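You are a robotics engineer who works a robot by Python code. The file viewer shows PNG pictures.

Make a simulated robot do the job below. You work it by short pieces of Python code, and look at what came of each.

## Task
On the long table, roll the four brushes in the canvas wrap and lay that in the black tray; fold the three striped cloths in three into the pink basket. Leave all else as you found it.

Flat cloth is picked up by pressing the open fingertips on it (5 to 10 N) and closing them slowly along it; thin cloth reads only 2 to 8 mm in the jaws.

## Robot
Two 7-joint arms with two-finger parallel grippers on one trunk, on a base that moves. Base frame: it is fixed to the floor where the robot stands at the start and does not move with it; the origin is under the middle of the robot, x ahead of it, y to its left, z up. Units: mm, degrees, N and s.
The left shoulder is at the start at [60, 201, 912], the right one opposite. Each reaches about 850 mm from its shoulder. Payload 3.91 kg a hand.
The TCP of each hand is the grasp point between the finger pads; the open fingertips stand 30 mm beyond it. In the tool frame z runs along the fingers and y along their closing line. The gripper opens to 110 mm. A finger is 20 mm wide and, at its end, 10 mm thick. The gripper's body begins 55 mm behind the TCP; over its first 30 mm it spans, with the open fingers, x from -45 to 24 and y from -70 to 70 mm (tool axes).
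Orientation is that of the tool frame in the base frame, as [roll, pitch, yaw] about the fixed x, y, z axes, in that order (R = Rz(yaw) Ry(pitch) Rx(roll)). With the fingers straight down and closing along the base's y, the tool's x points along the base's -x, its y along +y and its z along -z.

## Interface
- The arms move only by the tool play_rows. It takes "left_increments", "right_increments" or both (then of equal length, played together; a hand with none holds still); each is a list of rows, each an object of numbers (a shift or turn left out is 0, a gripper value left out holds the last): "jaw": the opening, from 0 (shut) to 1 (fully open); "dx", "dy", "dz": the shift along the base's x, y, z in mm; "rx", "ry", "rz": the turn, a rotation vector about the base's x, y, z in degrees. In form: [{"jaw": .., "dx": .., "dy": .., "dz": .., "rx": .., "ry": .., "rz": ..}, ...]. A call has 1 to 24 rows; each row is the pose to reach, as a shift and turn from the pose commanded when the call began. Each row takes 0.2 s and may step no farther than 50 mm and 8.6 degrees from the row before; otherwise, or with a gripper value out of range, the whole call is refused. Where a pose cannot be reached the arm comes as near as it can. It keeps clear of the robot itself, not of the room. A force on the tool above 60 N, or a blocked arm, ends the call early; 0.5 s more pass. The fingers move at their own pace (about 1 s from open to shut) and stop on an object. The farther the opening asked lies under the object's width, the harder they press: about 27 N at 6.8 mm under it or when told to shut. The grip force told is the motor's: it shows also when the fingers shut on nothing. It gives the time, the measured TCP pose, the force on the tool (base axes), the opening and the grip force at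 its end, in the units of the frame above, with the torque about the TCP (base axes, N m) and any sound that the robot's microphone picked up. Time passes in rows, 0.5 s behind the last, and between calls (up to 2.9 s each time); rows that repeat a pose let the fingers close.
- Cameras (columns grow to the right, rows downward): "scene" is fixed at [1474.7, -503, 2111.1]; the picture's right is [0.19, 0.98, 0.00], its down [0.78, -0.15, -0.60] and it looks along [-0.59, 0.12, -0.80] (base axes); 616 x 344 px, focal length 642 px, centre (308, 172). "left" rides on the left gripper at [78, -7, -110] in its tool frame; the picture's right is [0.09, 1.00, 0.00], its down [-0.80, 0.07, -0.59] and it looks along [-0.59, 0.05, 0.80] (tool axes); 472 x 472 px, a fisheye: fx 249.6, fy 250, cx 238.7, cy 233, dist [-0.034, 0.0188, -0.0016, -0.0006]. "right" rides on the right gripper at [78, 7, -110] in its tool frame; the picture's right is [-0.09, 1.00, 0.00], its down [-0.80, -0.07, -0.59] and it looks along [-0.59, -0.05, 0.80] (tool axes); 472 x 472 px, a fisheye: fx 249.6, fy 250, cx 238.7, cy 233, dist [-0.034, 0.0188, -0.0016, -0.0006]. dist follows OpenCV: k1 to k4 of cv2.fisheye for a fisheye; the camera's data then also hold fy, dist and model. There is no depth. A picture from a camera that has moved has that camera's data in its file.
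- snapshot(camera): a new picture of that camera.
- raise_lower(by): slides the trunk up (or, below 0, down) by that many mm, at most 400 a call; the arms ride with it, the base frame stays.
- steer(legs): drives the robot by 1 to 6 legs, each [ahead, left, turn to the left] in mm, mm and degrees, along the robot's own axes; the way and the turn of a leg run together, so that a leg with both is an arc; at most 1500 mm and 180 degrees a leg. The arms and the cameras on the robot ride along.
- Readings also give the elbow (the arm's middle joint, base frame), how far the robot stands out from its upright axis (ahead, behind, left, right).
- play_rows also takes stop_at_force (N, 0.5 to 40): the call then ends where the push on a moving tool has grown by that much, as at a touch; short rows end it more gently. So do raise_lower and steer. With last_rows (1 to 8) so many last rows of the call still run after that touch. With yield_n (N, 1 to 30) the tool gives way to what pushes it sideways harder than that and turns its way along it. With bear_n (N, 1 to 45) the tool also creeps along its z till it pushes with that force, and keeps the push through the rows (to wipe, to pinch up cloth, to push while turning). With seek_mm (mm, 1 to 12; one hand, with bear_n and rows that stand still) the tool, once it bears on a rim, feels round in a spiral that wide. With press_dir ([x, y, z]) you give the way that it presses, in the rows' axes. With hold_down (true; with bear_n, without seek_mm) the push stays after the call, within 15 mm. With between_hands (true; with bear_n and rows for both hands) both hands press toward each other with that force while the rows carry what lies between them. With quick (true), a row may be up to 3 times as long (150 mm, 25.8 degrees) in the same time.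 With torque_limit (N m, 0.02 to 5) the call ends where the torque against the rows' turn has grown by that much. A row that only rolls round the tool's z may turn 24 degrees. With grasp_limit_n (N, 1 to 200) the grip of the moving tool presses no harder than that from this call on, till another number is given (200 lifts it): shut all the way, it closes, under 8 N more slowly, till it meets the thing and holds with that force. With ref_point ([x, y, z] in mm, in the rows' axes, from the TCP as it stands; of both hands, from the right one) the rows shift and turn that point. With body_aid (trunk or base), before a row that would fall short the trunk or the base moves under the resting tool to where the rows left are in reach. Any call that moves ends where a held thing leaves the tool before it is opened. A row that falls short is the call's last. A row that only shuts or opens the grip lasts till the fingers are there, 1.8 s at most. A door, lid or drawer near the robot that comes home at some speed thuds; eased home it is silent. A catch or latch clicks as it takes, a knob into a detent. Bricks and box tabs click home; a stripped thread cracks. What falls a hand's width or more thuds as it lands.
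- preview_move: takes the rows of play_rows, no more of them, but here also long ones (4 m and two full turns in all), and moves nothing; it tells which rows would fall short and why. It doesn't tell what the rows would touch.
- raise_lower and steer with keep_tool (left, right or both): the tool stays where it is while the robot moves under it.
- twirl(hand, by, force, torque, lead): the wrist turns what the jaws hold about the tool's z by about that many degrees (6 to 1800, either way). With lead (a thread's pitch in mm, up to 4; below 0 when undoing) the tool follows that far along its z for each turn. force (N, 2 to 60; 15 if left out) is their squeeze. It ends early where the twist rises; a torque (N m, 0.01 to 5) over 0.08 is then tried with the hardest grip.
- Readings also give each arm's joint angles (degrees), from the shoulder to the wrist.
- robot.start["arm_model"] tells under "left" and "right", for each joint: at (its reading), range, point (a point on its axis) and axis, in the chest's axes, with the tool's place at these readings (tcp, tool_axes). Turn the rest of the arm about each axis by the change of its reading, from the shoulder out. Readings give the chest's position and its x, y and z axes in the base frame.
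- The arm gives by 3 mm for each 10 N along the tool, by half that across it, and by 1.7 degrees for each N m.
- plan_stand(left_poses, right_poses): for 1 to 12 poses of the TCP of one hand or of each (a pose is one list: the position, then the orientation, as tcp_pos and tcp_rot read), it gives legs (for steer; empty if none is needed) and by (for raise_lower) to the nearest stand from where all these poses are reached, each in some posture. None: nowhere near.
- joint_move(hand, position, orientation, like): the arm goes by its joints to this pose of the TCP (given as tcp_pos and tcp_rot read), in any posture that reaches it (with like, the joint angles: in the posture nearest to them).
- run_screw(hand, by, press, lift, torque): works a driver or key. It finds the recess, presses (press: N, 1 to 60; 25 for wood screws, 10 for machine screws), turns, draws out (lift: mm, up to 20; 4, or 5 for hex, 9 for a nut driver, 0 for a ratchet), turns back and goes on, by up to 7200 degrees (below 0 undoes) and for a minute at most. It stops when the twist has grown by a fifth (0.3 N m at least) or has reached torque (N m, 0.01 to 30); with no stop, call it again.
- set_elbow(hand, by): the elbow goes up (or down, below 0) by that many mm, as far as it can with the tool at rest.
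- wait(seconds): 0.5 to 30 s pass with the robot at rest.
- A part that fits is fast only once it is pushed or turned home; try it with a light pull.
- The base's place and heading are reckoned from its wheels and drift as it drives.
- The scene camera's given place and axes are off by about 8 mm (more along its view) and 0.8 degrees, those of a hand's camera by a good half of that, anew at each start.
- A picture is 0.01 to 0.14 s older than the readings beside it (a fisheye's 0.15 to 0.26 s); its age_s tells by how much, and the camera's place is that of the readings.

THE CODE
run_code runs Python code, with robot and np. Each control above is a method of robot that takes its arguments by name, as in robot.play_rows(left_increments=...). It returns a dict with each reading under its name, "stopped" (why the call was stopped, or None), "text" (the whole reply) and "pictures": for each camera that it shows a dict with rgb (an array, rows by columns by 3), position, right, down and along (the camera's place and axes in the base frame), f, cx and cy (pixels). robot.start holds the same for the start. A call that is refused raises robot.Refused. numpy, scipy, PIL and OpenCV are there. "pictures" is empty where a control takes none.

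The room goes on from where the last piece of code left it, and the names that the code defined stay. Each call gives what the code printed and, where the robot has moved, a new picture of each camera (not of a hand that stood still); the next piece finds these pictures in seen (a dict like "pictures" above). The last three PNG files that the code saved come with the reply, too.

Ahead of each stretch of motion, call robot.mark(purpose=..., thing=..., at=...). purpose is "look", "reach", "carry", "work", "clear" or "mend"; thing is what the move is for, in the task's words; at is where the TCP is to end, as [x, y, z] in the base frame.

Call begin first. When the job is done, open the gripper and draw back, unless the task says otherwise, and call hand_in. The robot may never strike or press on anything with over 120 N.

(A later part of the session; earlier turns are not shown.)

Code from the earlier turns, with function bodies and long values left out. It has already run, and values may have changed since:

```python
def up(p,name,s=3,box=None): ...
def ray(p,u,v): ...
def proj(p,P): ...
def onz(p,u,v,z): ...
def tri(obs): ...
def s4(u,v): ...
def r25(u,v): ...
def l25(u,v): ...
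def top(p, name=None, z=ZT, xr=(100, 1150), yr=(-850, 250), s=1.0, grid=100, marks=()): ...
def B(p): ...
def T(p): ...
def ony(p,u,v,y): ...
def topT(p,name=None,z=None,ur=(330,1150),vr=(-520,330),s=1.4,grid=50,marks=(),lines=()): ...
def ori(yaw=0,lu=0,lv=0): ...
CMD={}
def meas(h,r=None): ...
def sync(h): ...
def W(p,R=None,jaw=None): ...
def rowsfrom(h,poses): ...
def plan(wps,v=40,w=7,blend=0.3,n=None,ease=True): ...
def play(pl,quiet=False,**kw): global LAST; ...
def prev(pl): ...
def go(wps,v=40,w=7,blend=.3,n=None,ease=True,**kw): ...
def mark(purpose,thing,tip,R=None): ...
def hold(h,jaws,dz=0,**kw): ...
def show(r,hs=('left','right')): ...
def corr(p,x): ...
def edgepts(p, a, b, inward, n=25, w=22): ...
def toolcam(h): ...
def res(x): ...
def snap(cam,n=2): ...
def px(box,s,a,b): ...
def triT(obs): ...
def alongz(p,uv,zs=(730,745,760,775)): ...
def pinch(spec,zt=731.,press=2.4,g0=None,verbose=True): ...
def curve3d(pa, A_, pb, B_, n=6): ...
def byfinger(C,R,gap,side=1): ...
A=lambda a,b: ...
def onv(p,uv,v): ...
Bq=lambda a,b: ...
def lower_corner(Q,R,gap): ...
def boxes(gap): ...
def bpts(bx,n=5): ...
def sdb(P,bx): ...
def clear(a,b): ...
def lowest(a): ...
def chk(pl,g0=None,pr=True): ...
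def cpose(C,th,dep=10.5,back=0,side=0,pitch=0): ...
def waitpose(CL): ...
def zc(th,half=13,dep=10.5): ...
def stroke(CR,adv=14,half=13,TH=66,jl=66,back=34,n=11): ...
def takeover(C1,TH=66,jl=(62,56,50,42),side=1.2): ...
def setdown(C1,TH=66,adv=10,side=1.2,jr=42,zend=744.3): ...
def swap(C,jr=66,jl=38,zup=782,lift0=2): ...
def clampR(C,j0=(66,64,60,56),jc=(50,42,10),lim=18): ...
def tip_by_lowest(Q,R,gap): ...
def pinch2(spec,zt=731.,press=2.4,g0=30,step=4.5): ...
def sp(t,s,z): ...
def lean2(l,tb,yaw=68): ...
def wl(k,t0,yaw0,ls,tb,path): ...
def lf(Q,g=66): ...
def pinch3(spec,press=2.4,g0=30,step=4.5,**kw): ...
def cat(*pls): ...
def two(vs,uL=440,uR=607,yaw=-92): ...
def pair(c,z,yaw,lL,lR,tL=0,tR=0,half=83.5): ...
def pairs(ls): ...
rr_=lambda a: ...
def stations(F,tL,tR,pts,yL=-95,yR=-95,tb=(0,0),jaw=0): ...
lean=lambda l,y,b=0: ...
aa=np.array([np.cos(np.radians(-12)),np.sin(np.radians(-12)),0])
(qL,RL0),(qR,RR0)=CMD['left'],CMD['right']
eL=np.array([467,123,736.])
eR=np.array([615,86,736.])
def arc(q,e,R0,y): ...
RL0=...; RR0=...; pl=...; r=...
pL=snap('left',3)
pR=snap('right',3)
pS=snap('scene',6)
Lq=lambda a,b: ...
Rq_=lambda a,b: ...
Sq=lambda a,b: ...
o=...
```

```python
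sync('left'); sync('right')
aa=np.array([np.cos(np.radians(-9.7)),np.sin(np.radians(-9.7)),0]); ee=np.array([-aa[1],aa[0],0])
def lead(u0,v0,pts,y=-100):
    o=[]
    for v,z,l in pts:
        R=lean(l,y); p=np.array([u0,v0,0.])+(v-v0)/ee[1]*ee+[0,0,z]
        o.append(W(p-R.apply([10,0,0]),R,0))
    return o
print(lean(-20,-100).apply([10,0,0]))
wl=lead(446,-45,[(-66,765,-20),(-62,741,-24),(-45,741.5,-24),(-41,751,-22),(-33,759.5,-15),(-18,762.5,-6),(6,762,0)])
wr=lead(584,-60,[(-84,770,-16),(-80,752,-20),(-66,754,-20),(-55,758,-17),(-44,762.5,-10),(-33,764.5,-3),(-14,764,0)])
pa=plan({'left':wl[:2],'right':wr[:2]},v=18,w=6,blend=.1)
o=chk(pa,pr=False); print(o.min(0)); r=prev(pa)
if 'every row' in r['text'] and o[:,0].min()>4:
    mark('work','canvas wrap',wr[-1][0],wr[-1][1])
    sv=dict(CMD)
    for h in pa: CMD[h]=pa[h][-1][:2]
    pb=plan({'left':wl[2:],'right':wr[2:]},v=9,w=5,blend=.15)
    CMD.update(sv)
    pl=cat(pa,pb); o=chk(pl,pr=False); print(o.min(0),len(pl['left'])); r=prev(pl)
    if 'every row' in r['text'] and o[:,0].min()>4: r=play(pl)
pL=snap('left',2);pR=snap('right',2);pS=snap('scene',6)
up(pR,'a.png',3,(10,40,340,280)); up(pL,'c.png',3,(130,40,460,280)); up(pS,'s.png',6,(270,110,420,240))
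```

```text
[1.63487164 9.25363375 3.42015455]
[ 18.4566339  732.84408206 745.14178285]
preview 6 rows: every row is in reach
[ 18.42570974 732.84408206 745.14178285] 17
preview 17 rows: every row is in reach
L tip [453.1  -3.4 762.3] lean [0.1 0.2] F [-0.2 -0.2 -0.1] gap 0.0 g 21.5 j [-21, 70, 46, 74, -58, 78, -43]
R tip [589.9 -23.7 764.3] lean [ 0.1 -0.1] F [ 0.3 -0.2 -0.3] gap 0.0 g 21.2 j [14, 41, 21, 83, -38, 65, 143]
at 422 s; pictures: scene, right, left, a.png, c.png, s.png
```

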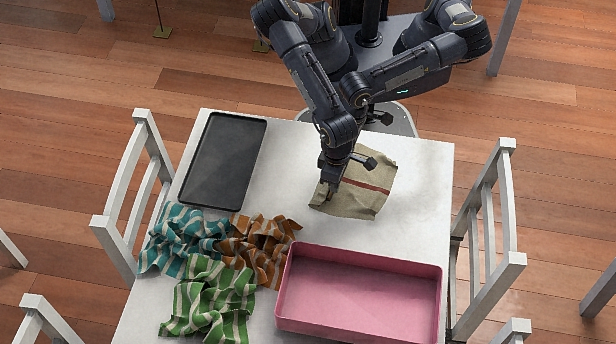

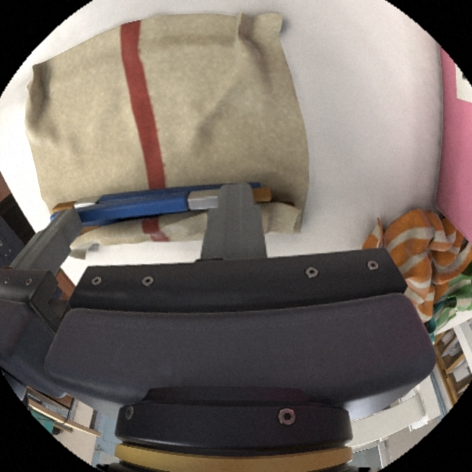

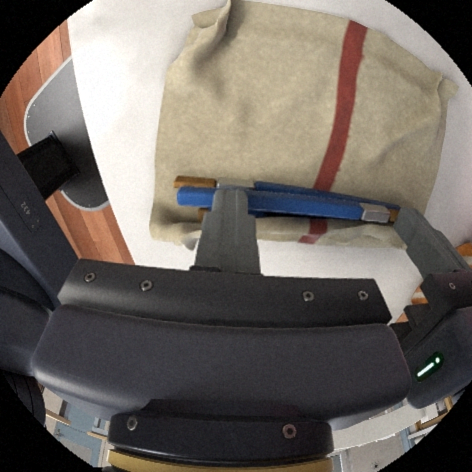

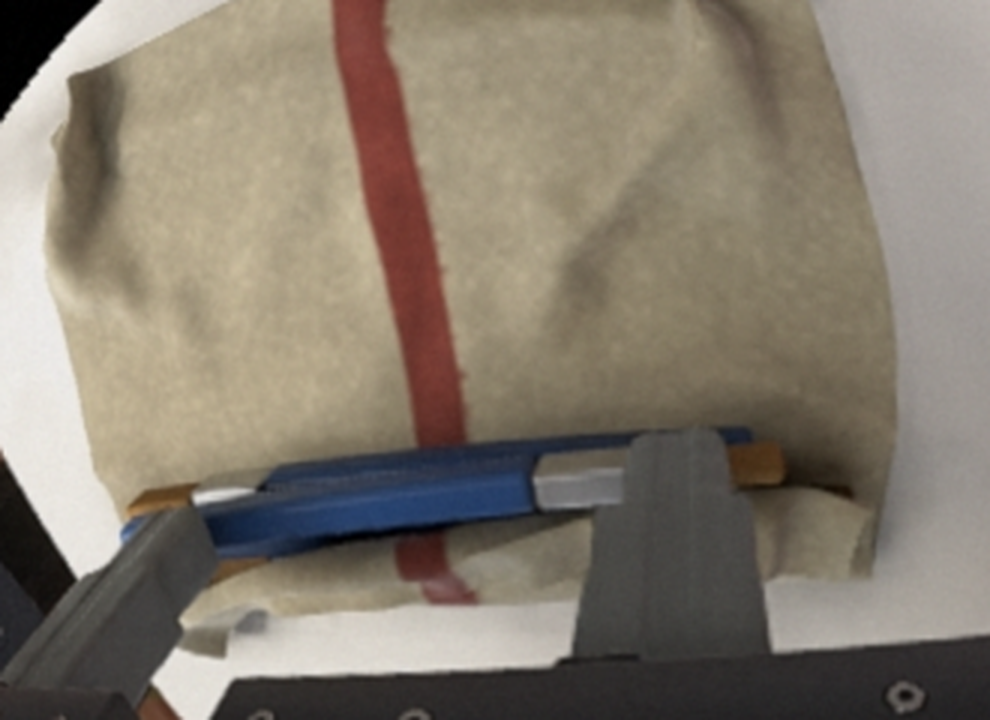

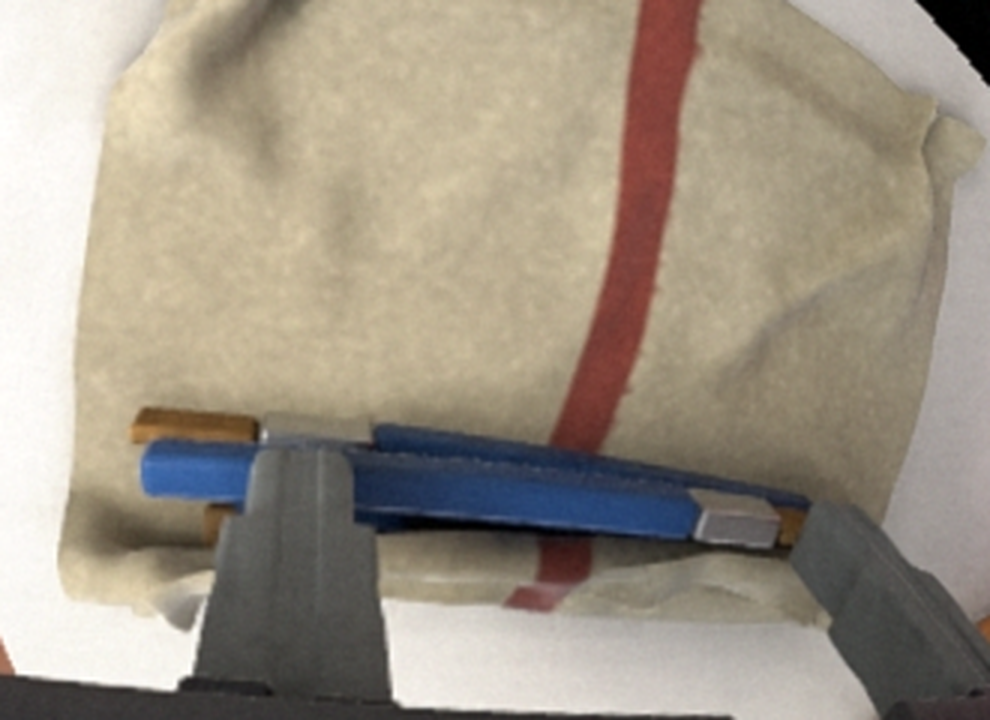

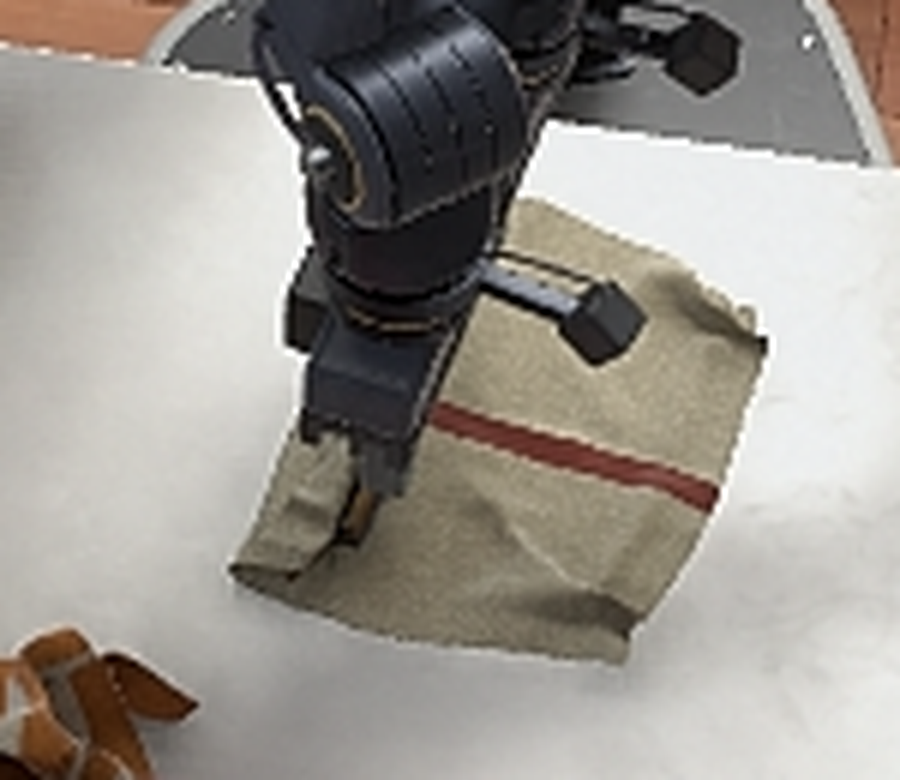

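```python
sync('left'); sync('right')
(pL0,RL0),(pR0,RR0)=CMD['left'],CMD['right']
RLa=lean(-20,-100); RRa=lean(-12,-100)
mark('reach','canvas wrap',[415,-62,736],RLa)
pl=plan({'left':[W(pL0+[-4,-8,12],RL0,8),W([425,-55,776],lean(-12,-100),26),W([413,-72,764],RLa,30)],
         'right':[W(pR0+[-2,-8,12],RR0,0),W([575,-72,778],lean(-7,-100),0),W([566,-92,768],RRa,0)]},v=20,w=7,blend=.25)
o=chk(pl,pr=False); print(o.min(0)); r=prev(pl)
if 'every row' in r['text'] and o[:,0].min()>4: r=play(pl)
pL=snap('left',3);pR=snap('right',3);pS=snap('scene',6)
up(pR,'a.png',6,(20,110,190,230)); up(pL,'c.png',5,(150,90,350,220)); up(pS,'s.png',6,(270,110,420,240))
```

```text
[ 19.3412322  760.53507532 765.91002541]
preview 7 rows: every row is in reach
L tip [413.2 -72.3 763.4] lean [ -3.6 -20. ] F [ 1.2 -0.5 -0.7] gap 30.1 g 0.0 j [-44, 76, 39, 63, -60, 92, -33]
R tip [566.  -92.5 767.5] lean [ -1.8 -11.7] F [-0.1  0.1 -0.5] gap 0.0 g 20.8 j [33, 30, 28, 96, -28, 53, 127]
at 424 s; pictures: scene, right, left, a.png, c.png, s.png
```

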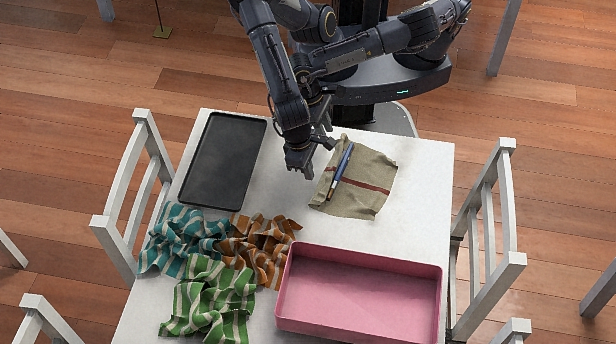

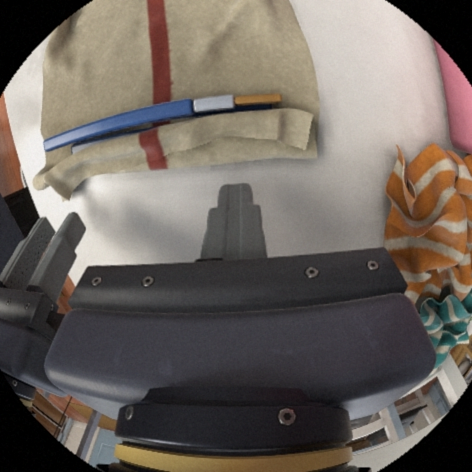

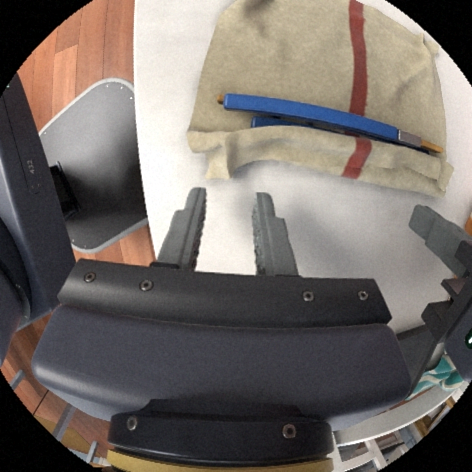

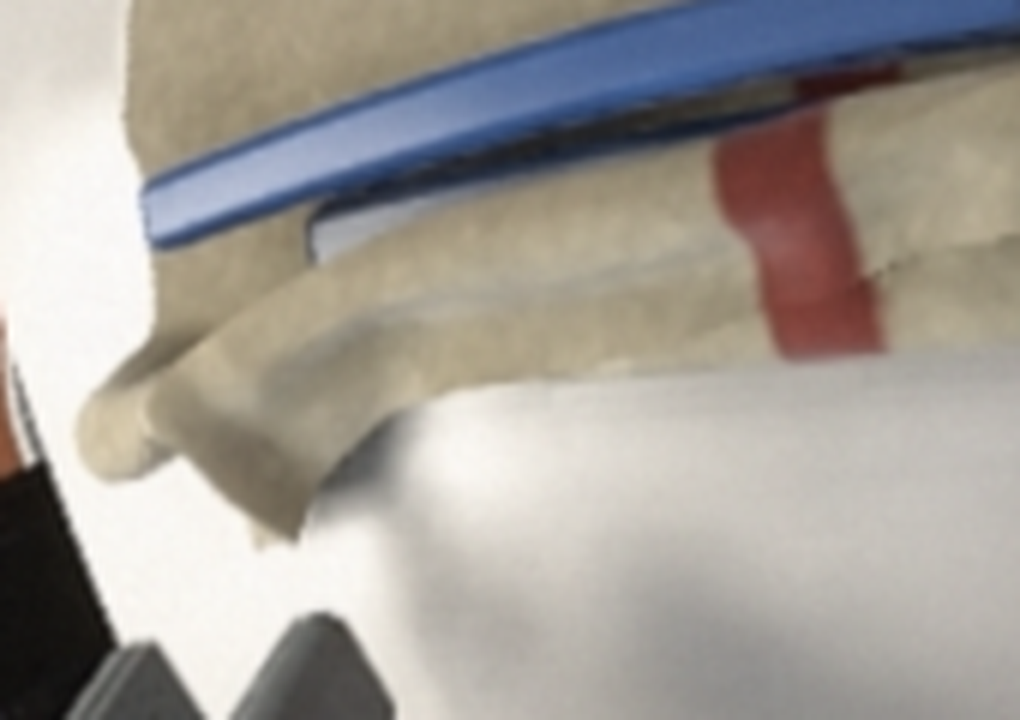

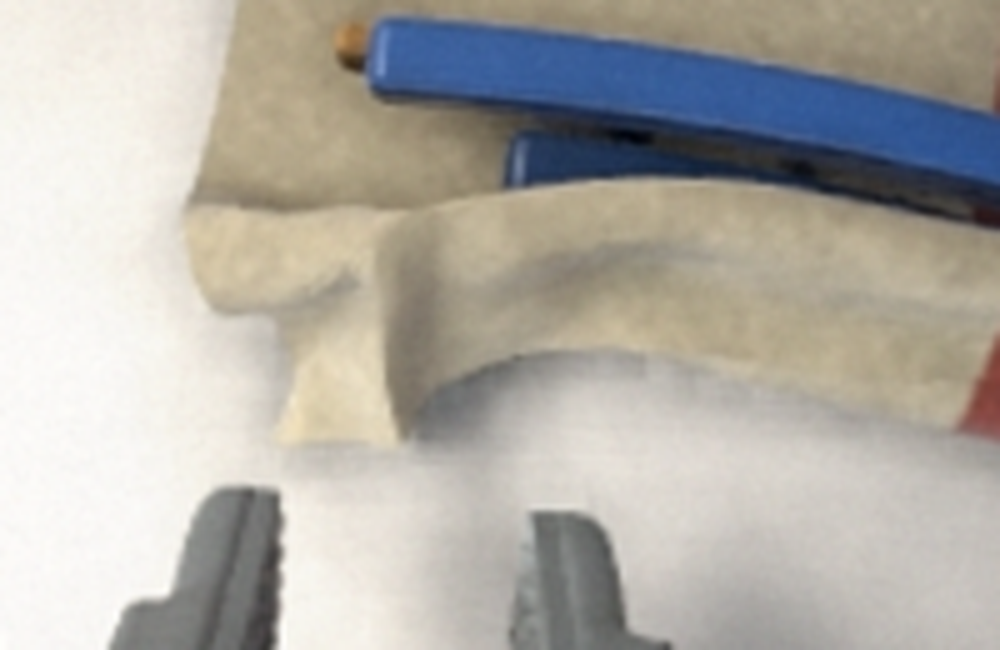

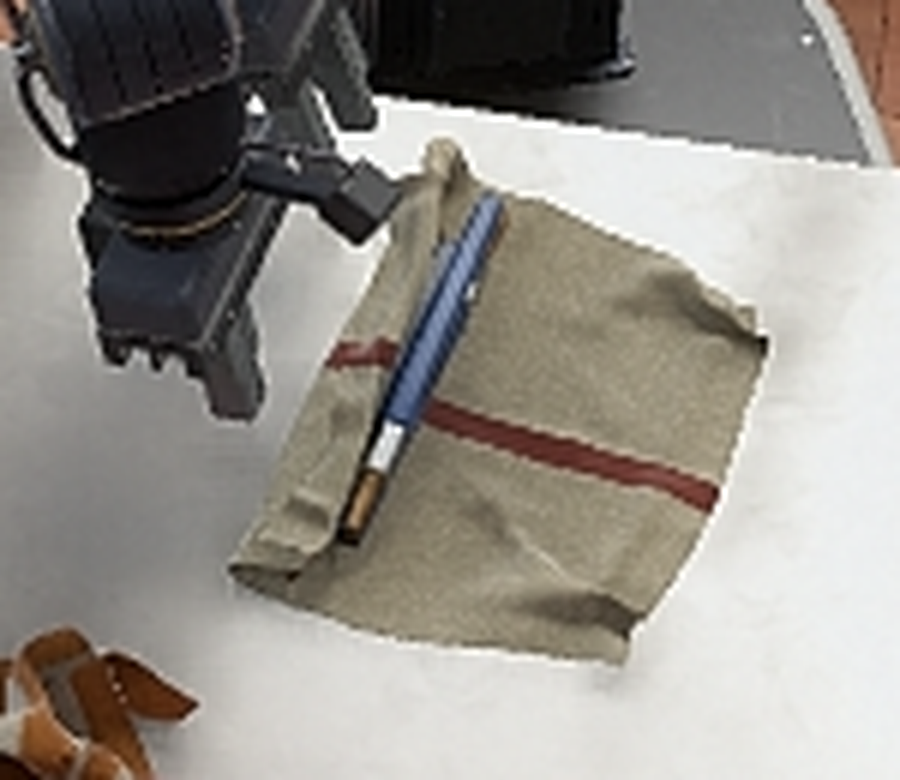

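```python
Lq=lambda a,b:(pL,px((150,90),5,a,b)); Rq_=lambda a,b:(pR,px((20,110),6,a,b))
for n,o in dict(fin=[Lq(403,442),Rq_(297,542)],corner=[Lq(277,443),Rq_(258,548)],fintop=[Lq(380,255),Rq_(146,412)],arch=[Lq(560,350),Rq_(450,390)],arch2=[Lq(430,395),Rq_(330,472)],loopend=[Lq(188,225),Rq_(80,430)]).items(): print(n,triT(o))
up(pR,'a.png',5,(130,80,330,180))
```

```text
fin (array([416.6, -58.4, 745.6]), [0.5, 0.5])
corner (array([397.4, -57.2, 734.7]), [0.3, 0.3])
fintop (array([415.9, -31.9, 766.3]), [0.4, 0.4])
arch (array([442.5, -47.1, 727.6]), [0.7, 0.7])
arch2 (array([421.3, -51.6, 737.2]), [0.1, 0.1])
loopend (array([390.7, -25.8, 758.1]), [1.3, 1.3])
at 424 s; pictures: a.png
```

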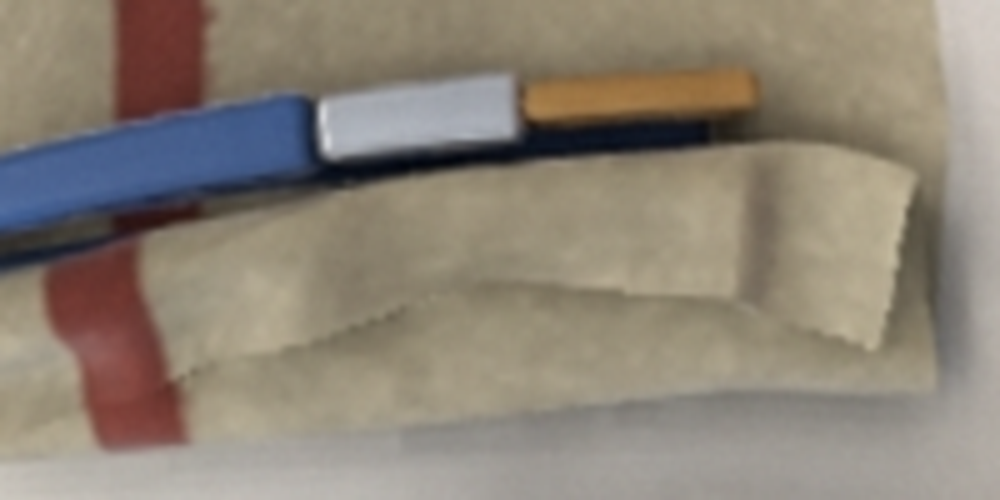

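```python
sync('left'); sync('right')
RLa=lean(-36,-98); RRa=lean(0,-100)
cL=np.array([410.5,-46.5,743.3])-RLa.apply([10,0,0]); cR=np.array([610,-68,755.])
print(cL)
pa=plan({'left':[W(cL+[0,-10,14],lean(-30,-98),32),W(cL,RLa,32)],'right':[W([598,-82,780],lean(-4,-100),30),W(cR+[0,0,16],RRa,37),W(cR,RRa,37)][::2]},v=12,w=6,blend=.1)
pa['right']=plan({'right':[W([602,-78,780],lean(-3,-100),34),W(cR+[0,0,17],RRa,37),W(cR,RRa,37)]},n=len(pa['left']),blend=.1)['right']
pc={'left':[(cL,RLa,j) for j in (22,13,0,0)],'right':[(cR,RRa,j) for j in (24,13,0,0)]}
pl=cat(pa,pc); o=chk(pl,pr=True); r=prev(pl); print(np.array([p[0] for p in pa['right']]).round())
if 'every row' in r['text'] and o[:,0].min()>4: r=play(pl)
pL=snap('left',2);pR=snap('right',2);pS=snap('scene',6)
up(pR,'a.png',3,(10,60,340,280)); up(pL,'c.png',3,(130,60,460,280)); up(pS,'s.png',6,(270,110,420,240))
```

```text
[409.42991344 -54.52098315 737.42473455]
clear [40, 50, 60, 71, 81, 86, 86, 85, 85, 85, 85, 85] 
 lowL [758, 754, 750, 746, 741, 736, 733, 731, 731, 731, 731, 731] 
 lowR [767, 771, 775, 778, 776, 768, 759, 755, 755, 755, 755, 755]
preview 12 rows: every row is in reach
[[571. -90. 769.]
 [580. -87. 772.]
 [589. -83. 776.]
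 [598. -79. 778.]
 [606. -73. 776.]
 [610. -69. 768.]
 [610. -68. 759.]
 [610. -68. 755.]]
L tip [409.3 -54.2 737.8] lean [ -7.  -35.6] F [ 2.3 -0.4 -0.6] gap 1.6 g 26.6 j [-50, 83, 32, 59, -65, 100, -29]
R tip [610.4 -68.1 755. ] lean [ 0.1 -0. ] F [-0.2 -0.1 -0.2] gap 0.0 g 21.3 j [19, 41, 20, 81, -38, 64, 136]
at 428 s; pictures: scene, right, left, a.png, c.png, s.png
```

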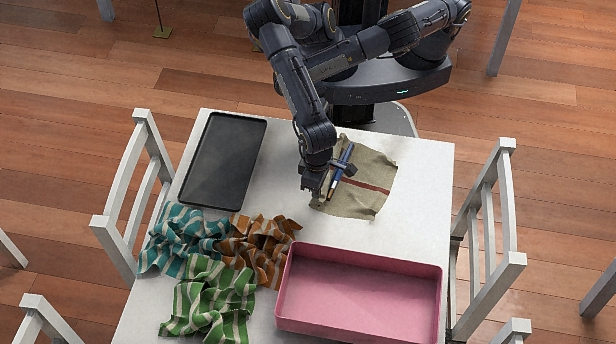

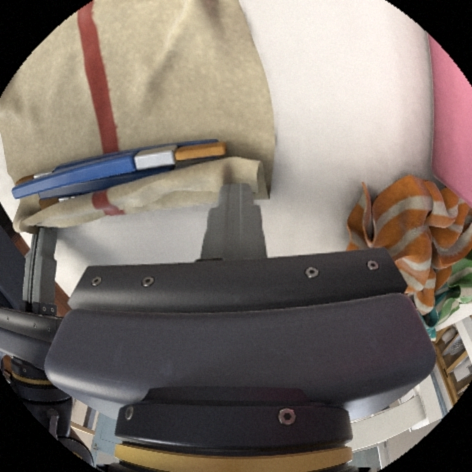

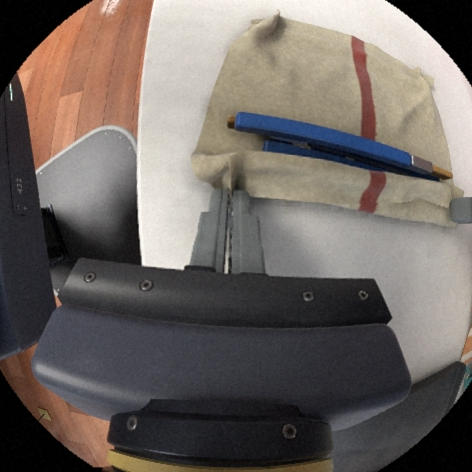

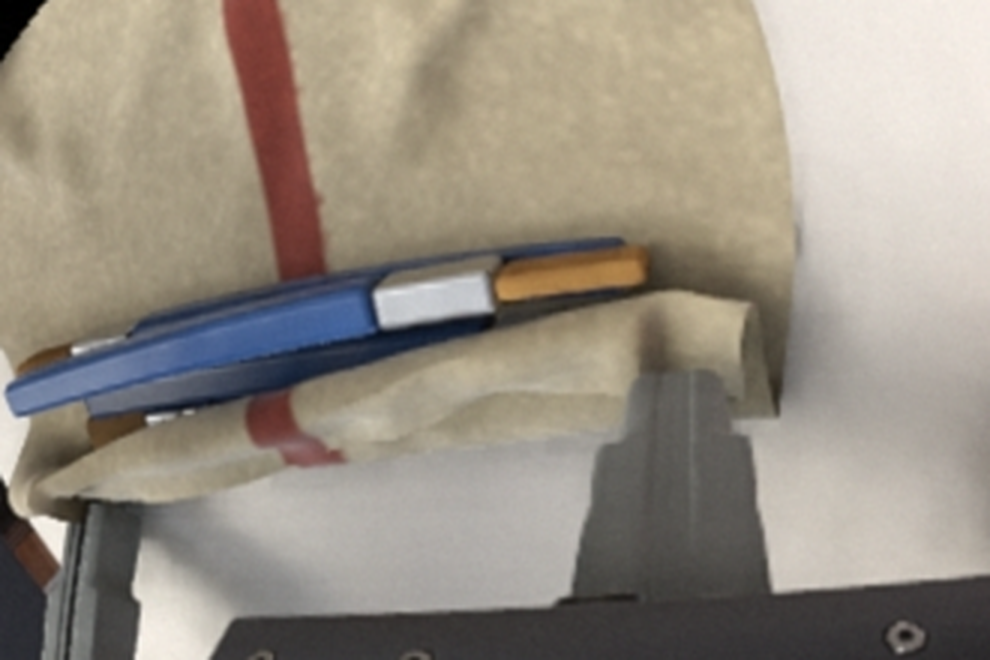

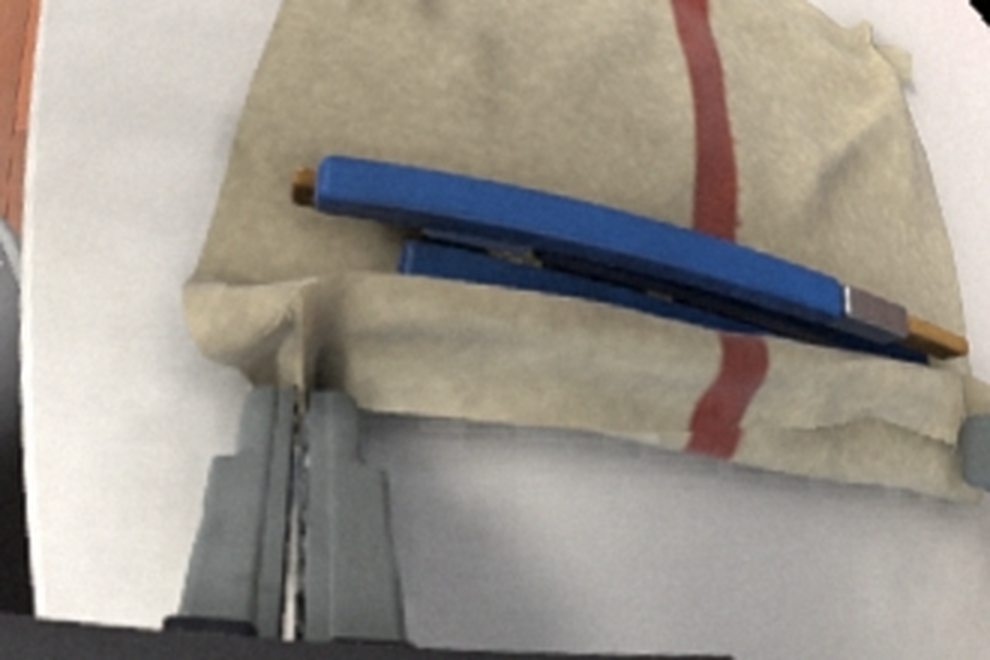

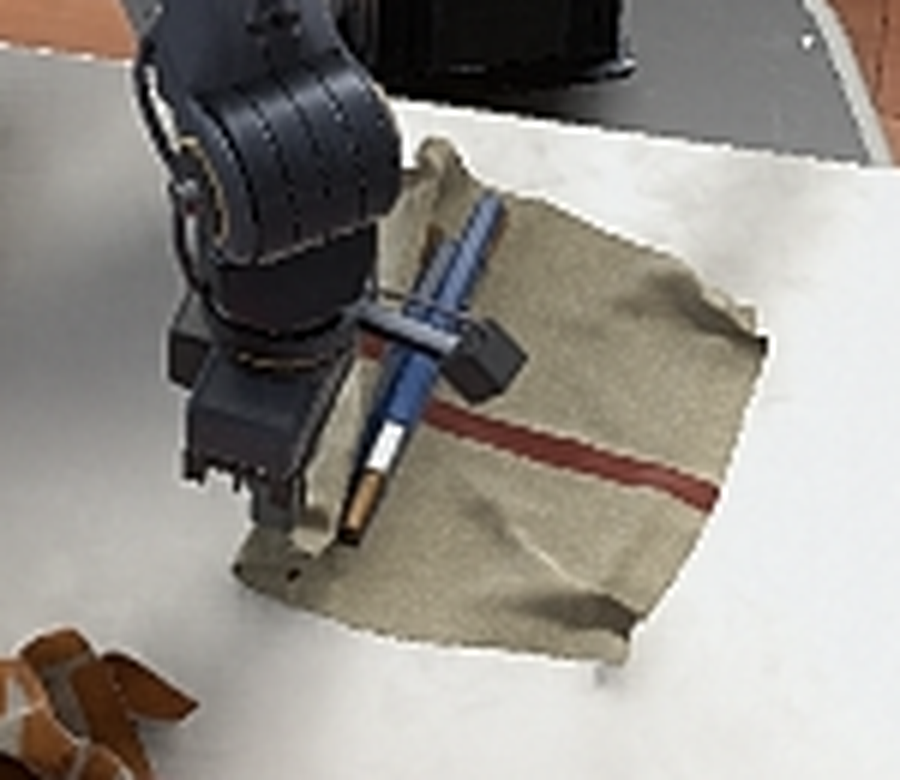

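```python
sync('left'); sync('right')
(pL0,RL0),(pR0,RR0)=CMD['left'],CMD['right']
wl=lead(409,-46,[(-50,760,-28),(-42,778,-12),(-32,784,2)],y=-98)
mark('work','canvas wrap',wl[-1][0],wl[-1][1])
pl=plan({'left':wl,'right':[W(pR0+[-4,-12,6],lean(-8,-100),0),W([580,-90,764],lean(-20,-100),0),W([556,-88,758],lean(-30,-100),0)]},v=13,w=6,blend=.2)
o=chk(pl,pr=False); print(o.min(0)); r=prev(pl)
if 'every row' in r['text'] and o[:,0].min()>4: r=play(pl)
pL=snap('left',2);pR=snap('right',2);pS=snap('scene',6)
up(pR,'a.png',3,(10,40,340,260)); up(pL,'c.png',3,(130,60,460,280)); up(pS,'s.png',6,(270,110,420,240))
```

```text
[ 40.62298227 738.88059569 752.97388872]
preview 8 rows: every row is in reach
L tip [409.8 -42.3 784.2] lean [0.4 2. ] F [-0.4 -0.4  0. ] gap 1.6 g 26.3 j [-24, 67, 49, 79, -56, 77, -34]
R tip [555.7 -87.4 758.4] lean [ -5.8 -29.7] F [ 0.2  0.2 -0.6] gap 0.0 g 21.2 j [52, 32, 40, 102, -14, 40, 109]
at 430 s; pictures: scene, right, left, a.png, c.png, s.png
```

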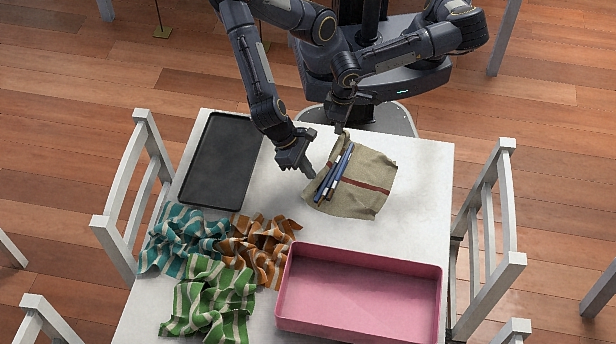

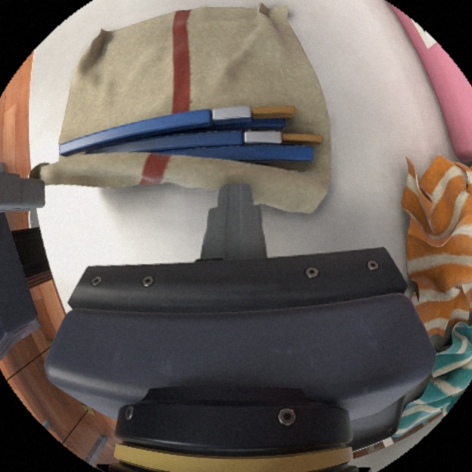

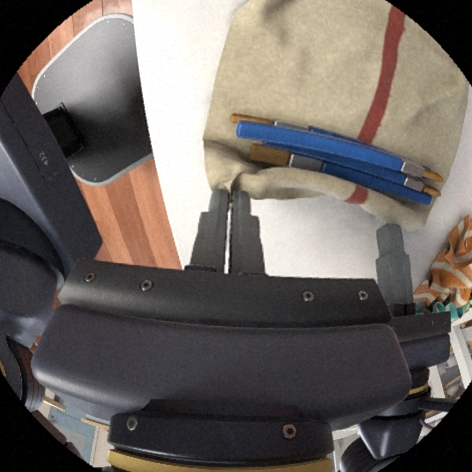

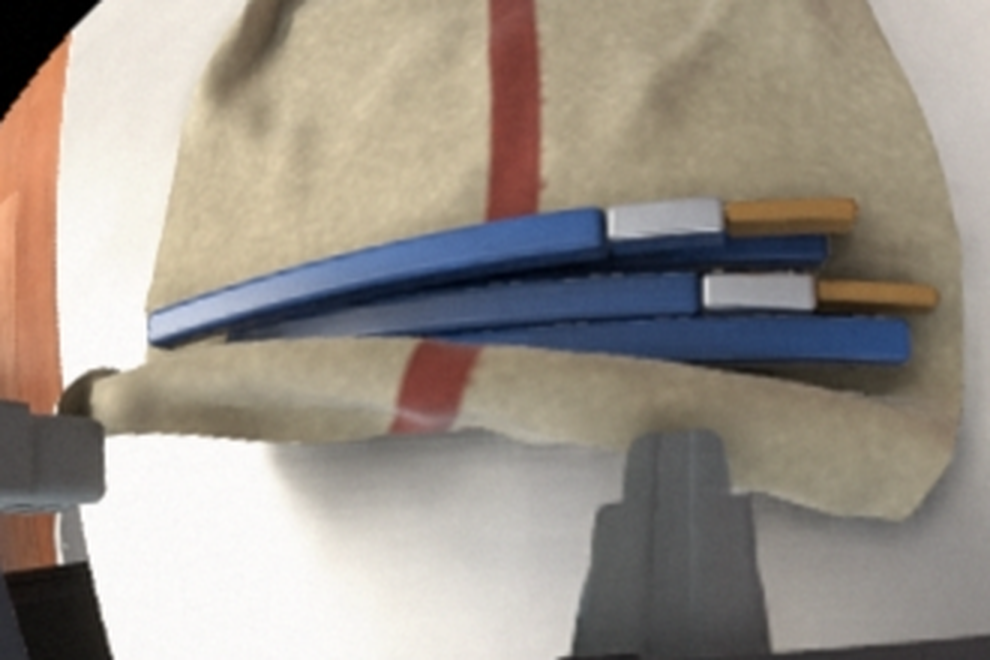

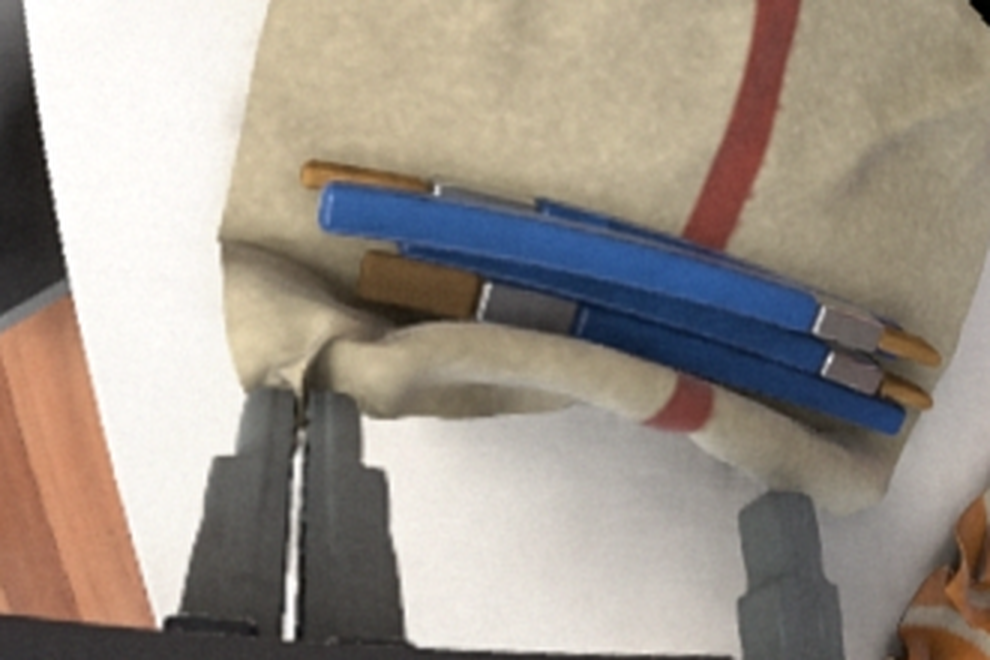

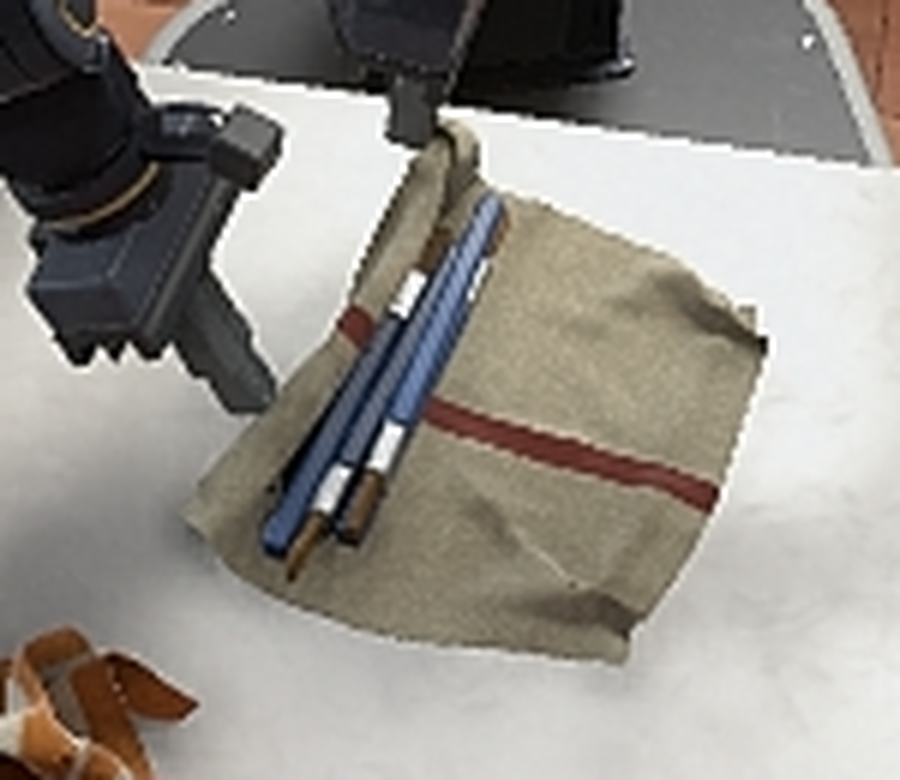

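```python
Lq=lambda a,b:(pL,px((130,60),3,a,b)); Rq_=lambda a,b:(pR,px((10,40),3,a,b)); Sq=lambda a,b:(pS,px((270,110),6,a,b))
for n,o in dict(farcorner=[Rq_(908,520),Sq(186,522)],farcornerL=[Rq_(908,520),Lq(862,512)],farkink=[Rq_(958,450),Lq(886,494)],stripe_top=[Rq_(420,432),Lq(668,428)],stripe_sil=[Rq_(450,345),Lq(697,380)],rbrush_end=[Rq_(908,358),Lq(898,430)],rbrush_ferr=[Lq(578,315),Sq(397,318)]).items(): print(n,triT(o))
up(pR,'a.png',5,(100,130,340,230)); up(pL,'c.png',6,(270,150,450,250)); up(pS,'s.png',14,(290,135,360,215))
```

```text
farcorner (array([ 607.6, -110.9,  731.3]), [3.0, 3.0])
farcornerL (array([ 608.2, -107.5,  747.8]), [6.7, 6.7])
farkink (array([622.6, -97.7, 745.8]), [2.2, 2.2])
stripe_top (array([505.6, -61.2, 764.9]), [5.3, 5.3])
stripe_sil (array([514.1, -45.5, 762.2]), [2.6, 2.6])
rbrush_end (array([617.9, -72.1, 742.2]), [3.2, 3.2])
rbrush_ferr (array([486.1, -34.3, 742.3]), [0.3, 0.3])
at 430 s; pictures: a.png, c.png, s.png
```

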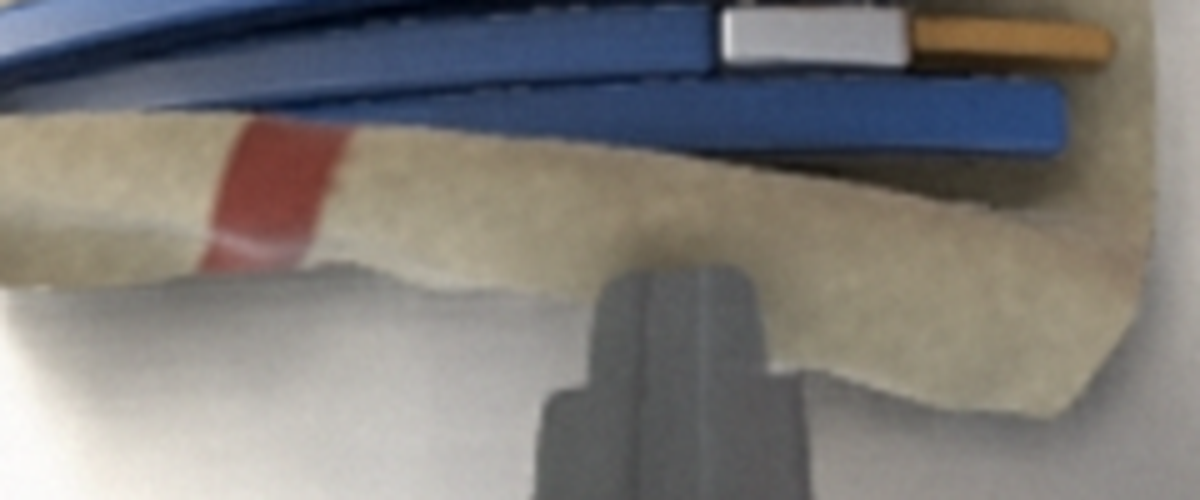

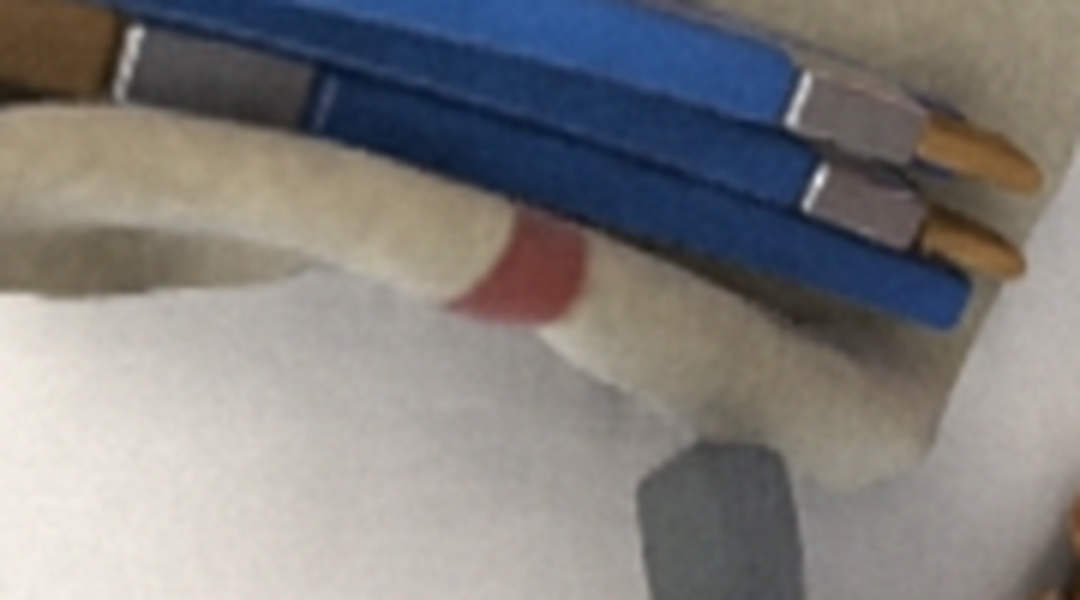

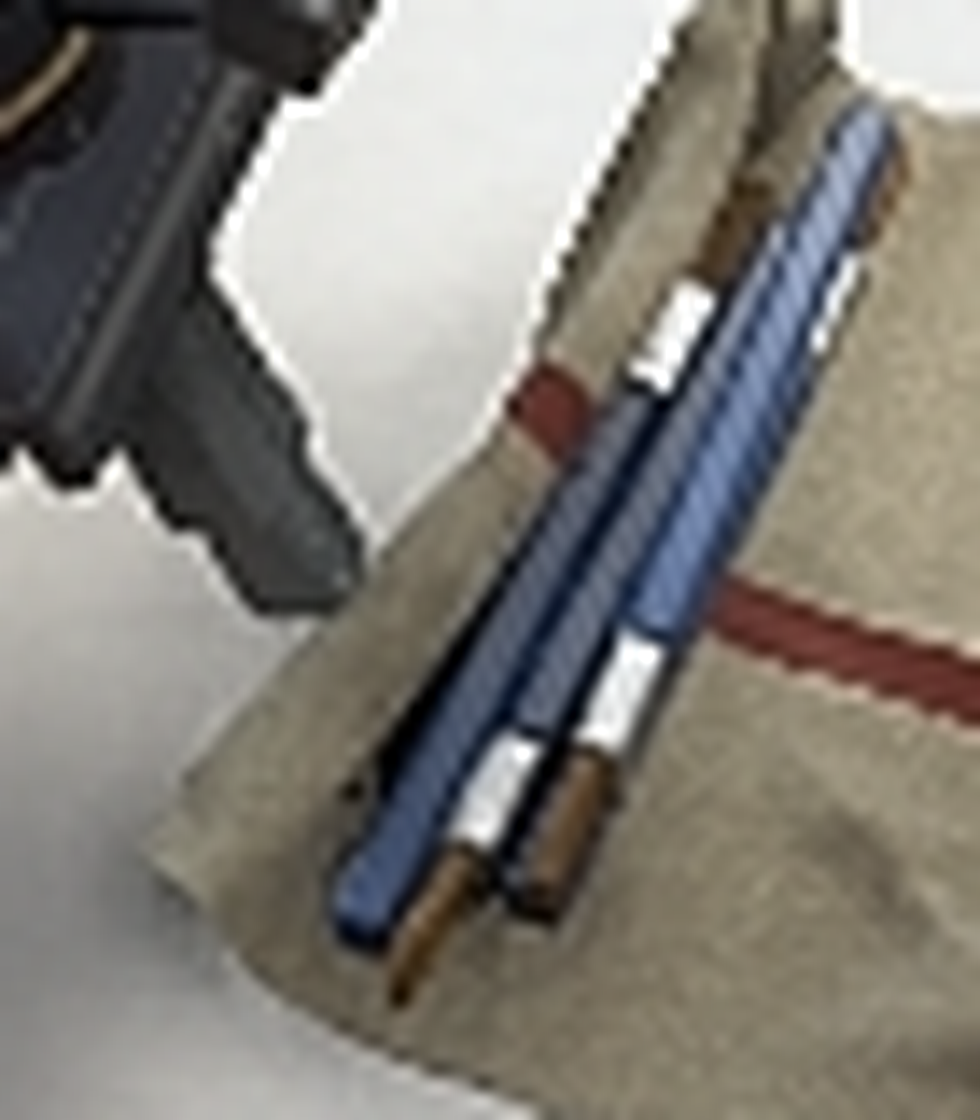

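```python
sync('left'); sync('right')
(pL0,RL0),(pR0,RR0)=CMD['left'],CMD['right']
aa=np.array([np.cos(np.radians(-12)),np.sin(np.radians(-12)),0]); ee=np.array([-aa[1],aa[0],0])
wr=lead(574,-62,[(-104,756,-20),(-108,738,-6),(-69,737,0),(-66,748,0),(-42,747.3,0),(-12,748,0)],y=-102)
wl=[W(pL0,RL0,0),W(pL0,RL0,0),W(pL0+[2,2,0],RL0,0)]+lead(420,-30,[(-26,780,8),(-8,766,20),(12,751,30)],y=-100)
pl=plan({'left':wl,'right':wr},v=11,w=6,blend=.12)
o=chk(pl,pr=False); print(o.min(0),len(pl['left'])); r=prev(pl)
if 'every row' in r['text'] and o[:,0].min()>4: r=play(pl)
pL=snap('left',2);pR=snap('right',2);pS=snap('scene',6)
up(pR,'a.png',3,(10,60,340,280)); up(pL,'c.png',3,(130,60,460,280)); up(pS,'s.png',6,(270,110,420,240))
```

```text
[ 36.06807312 750.81154272 736.01001726] 17
preview 17 rows: every row is in reach
L tip [427.1   3.6 756.3] lean [ 6.8 29.7] F [-2.7 -0.2  0.7] gap 1.9 g 27.3 j [2, 72, 59, 86, -48, 62, -54]
R tip [582.6 -22.3 748.3] lean [-0.  -0.1] F [ 0.1  0.  -0.5] gap 0.0 g 21.2 j [13, 42, 20, 85, -38, 62, 146]
at 434 s; pictures: scene, right, left, a.png, c.png, s.png
```

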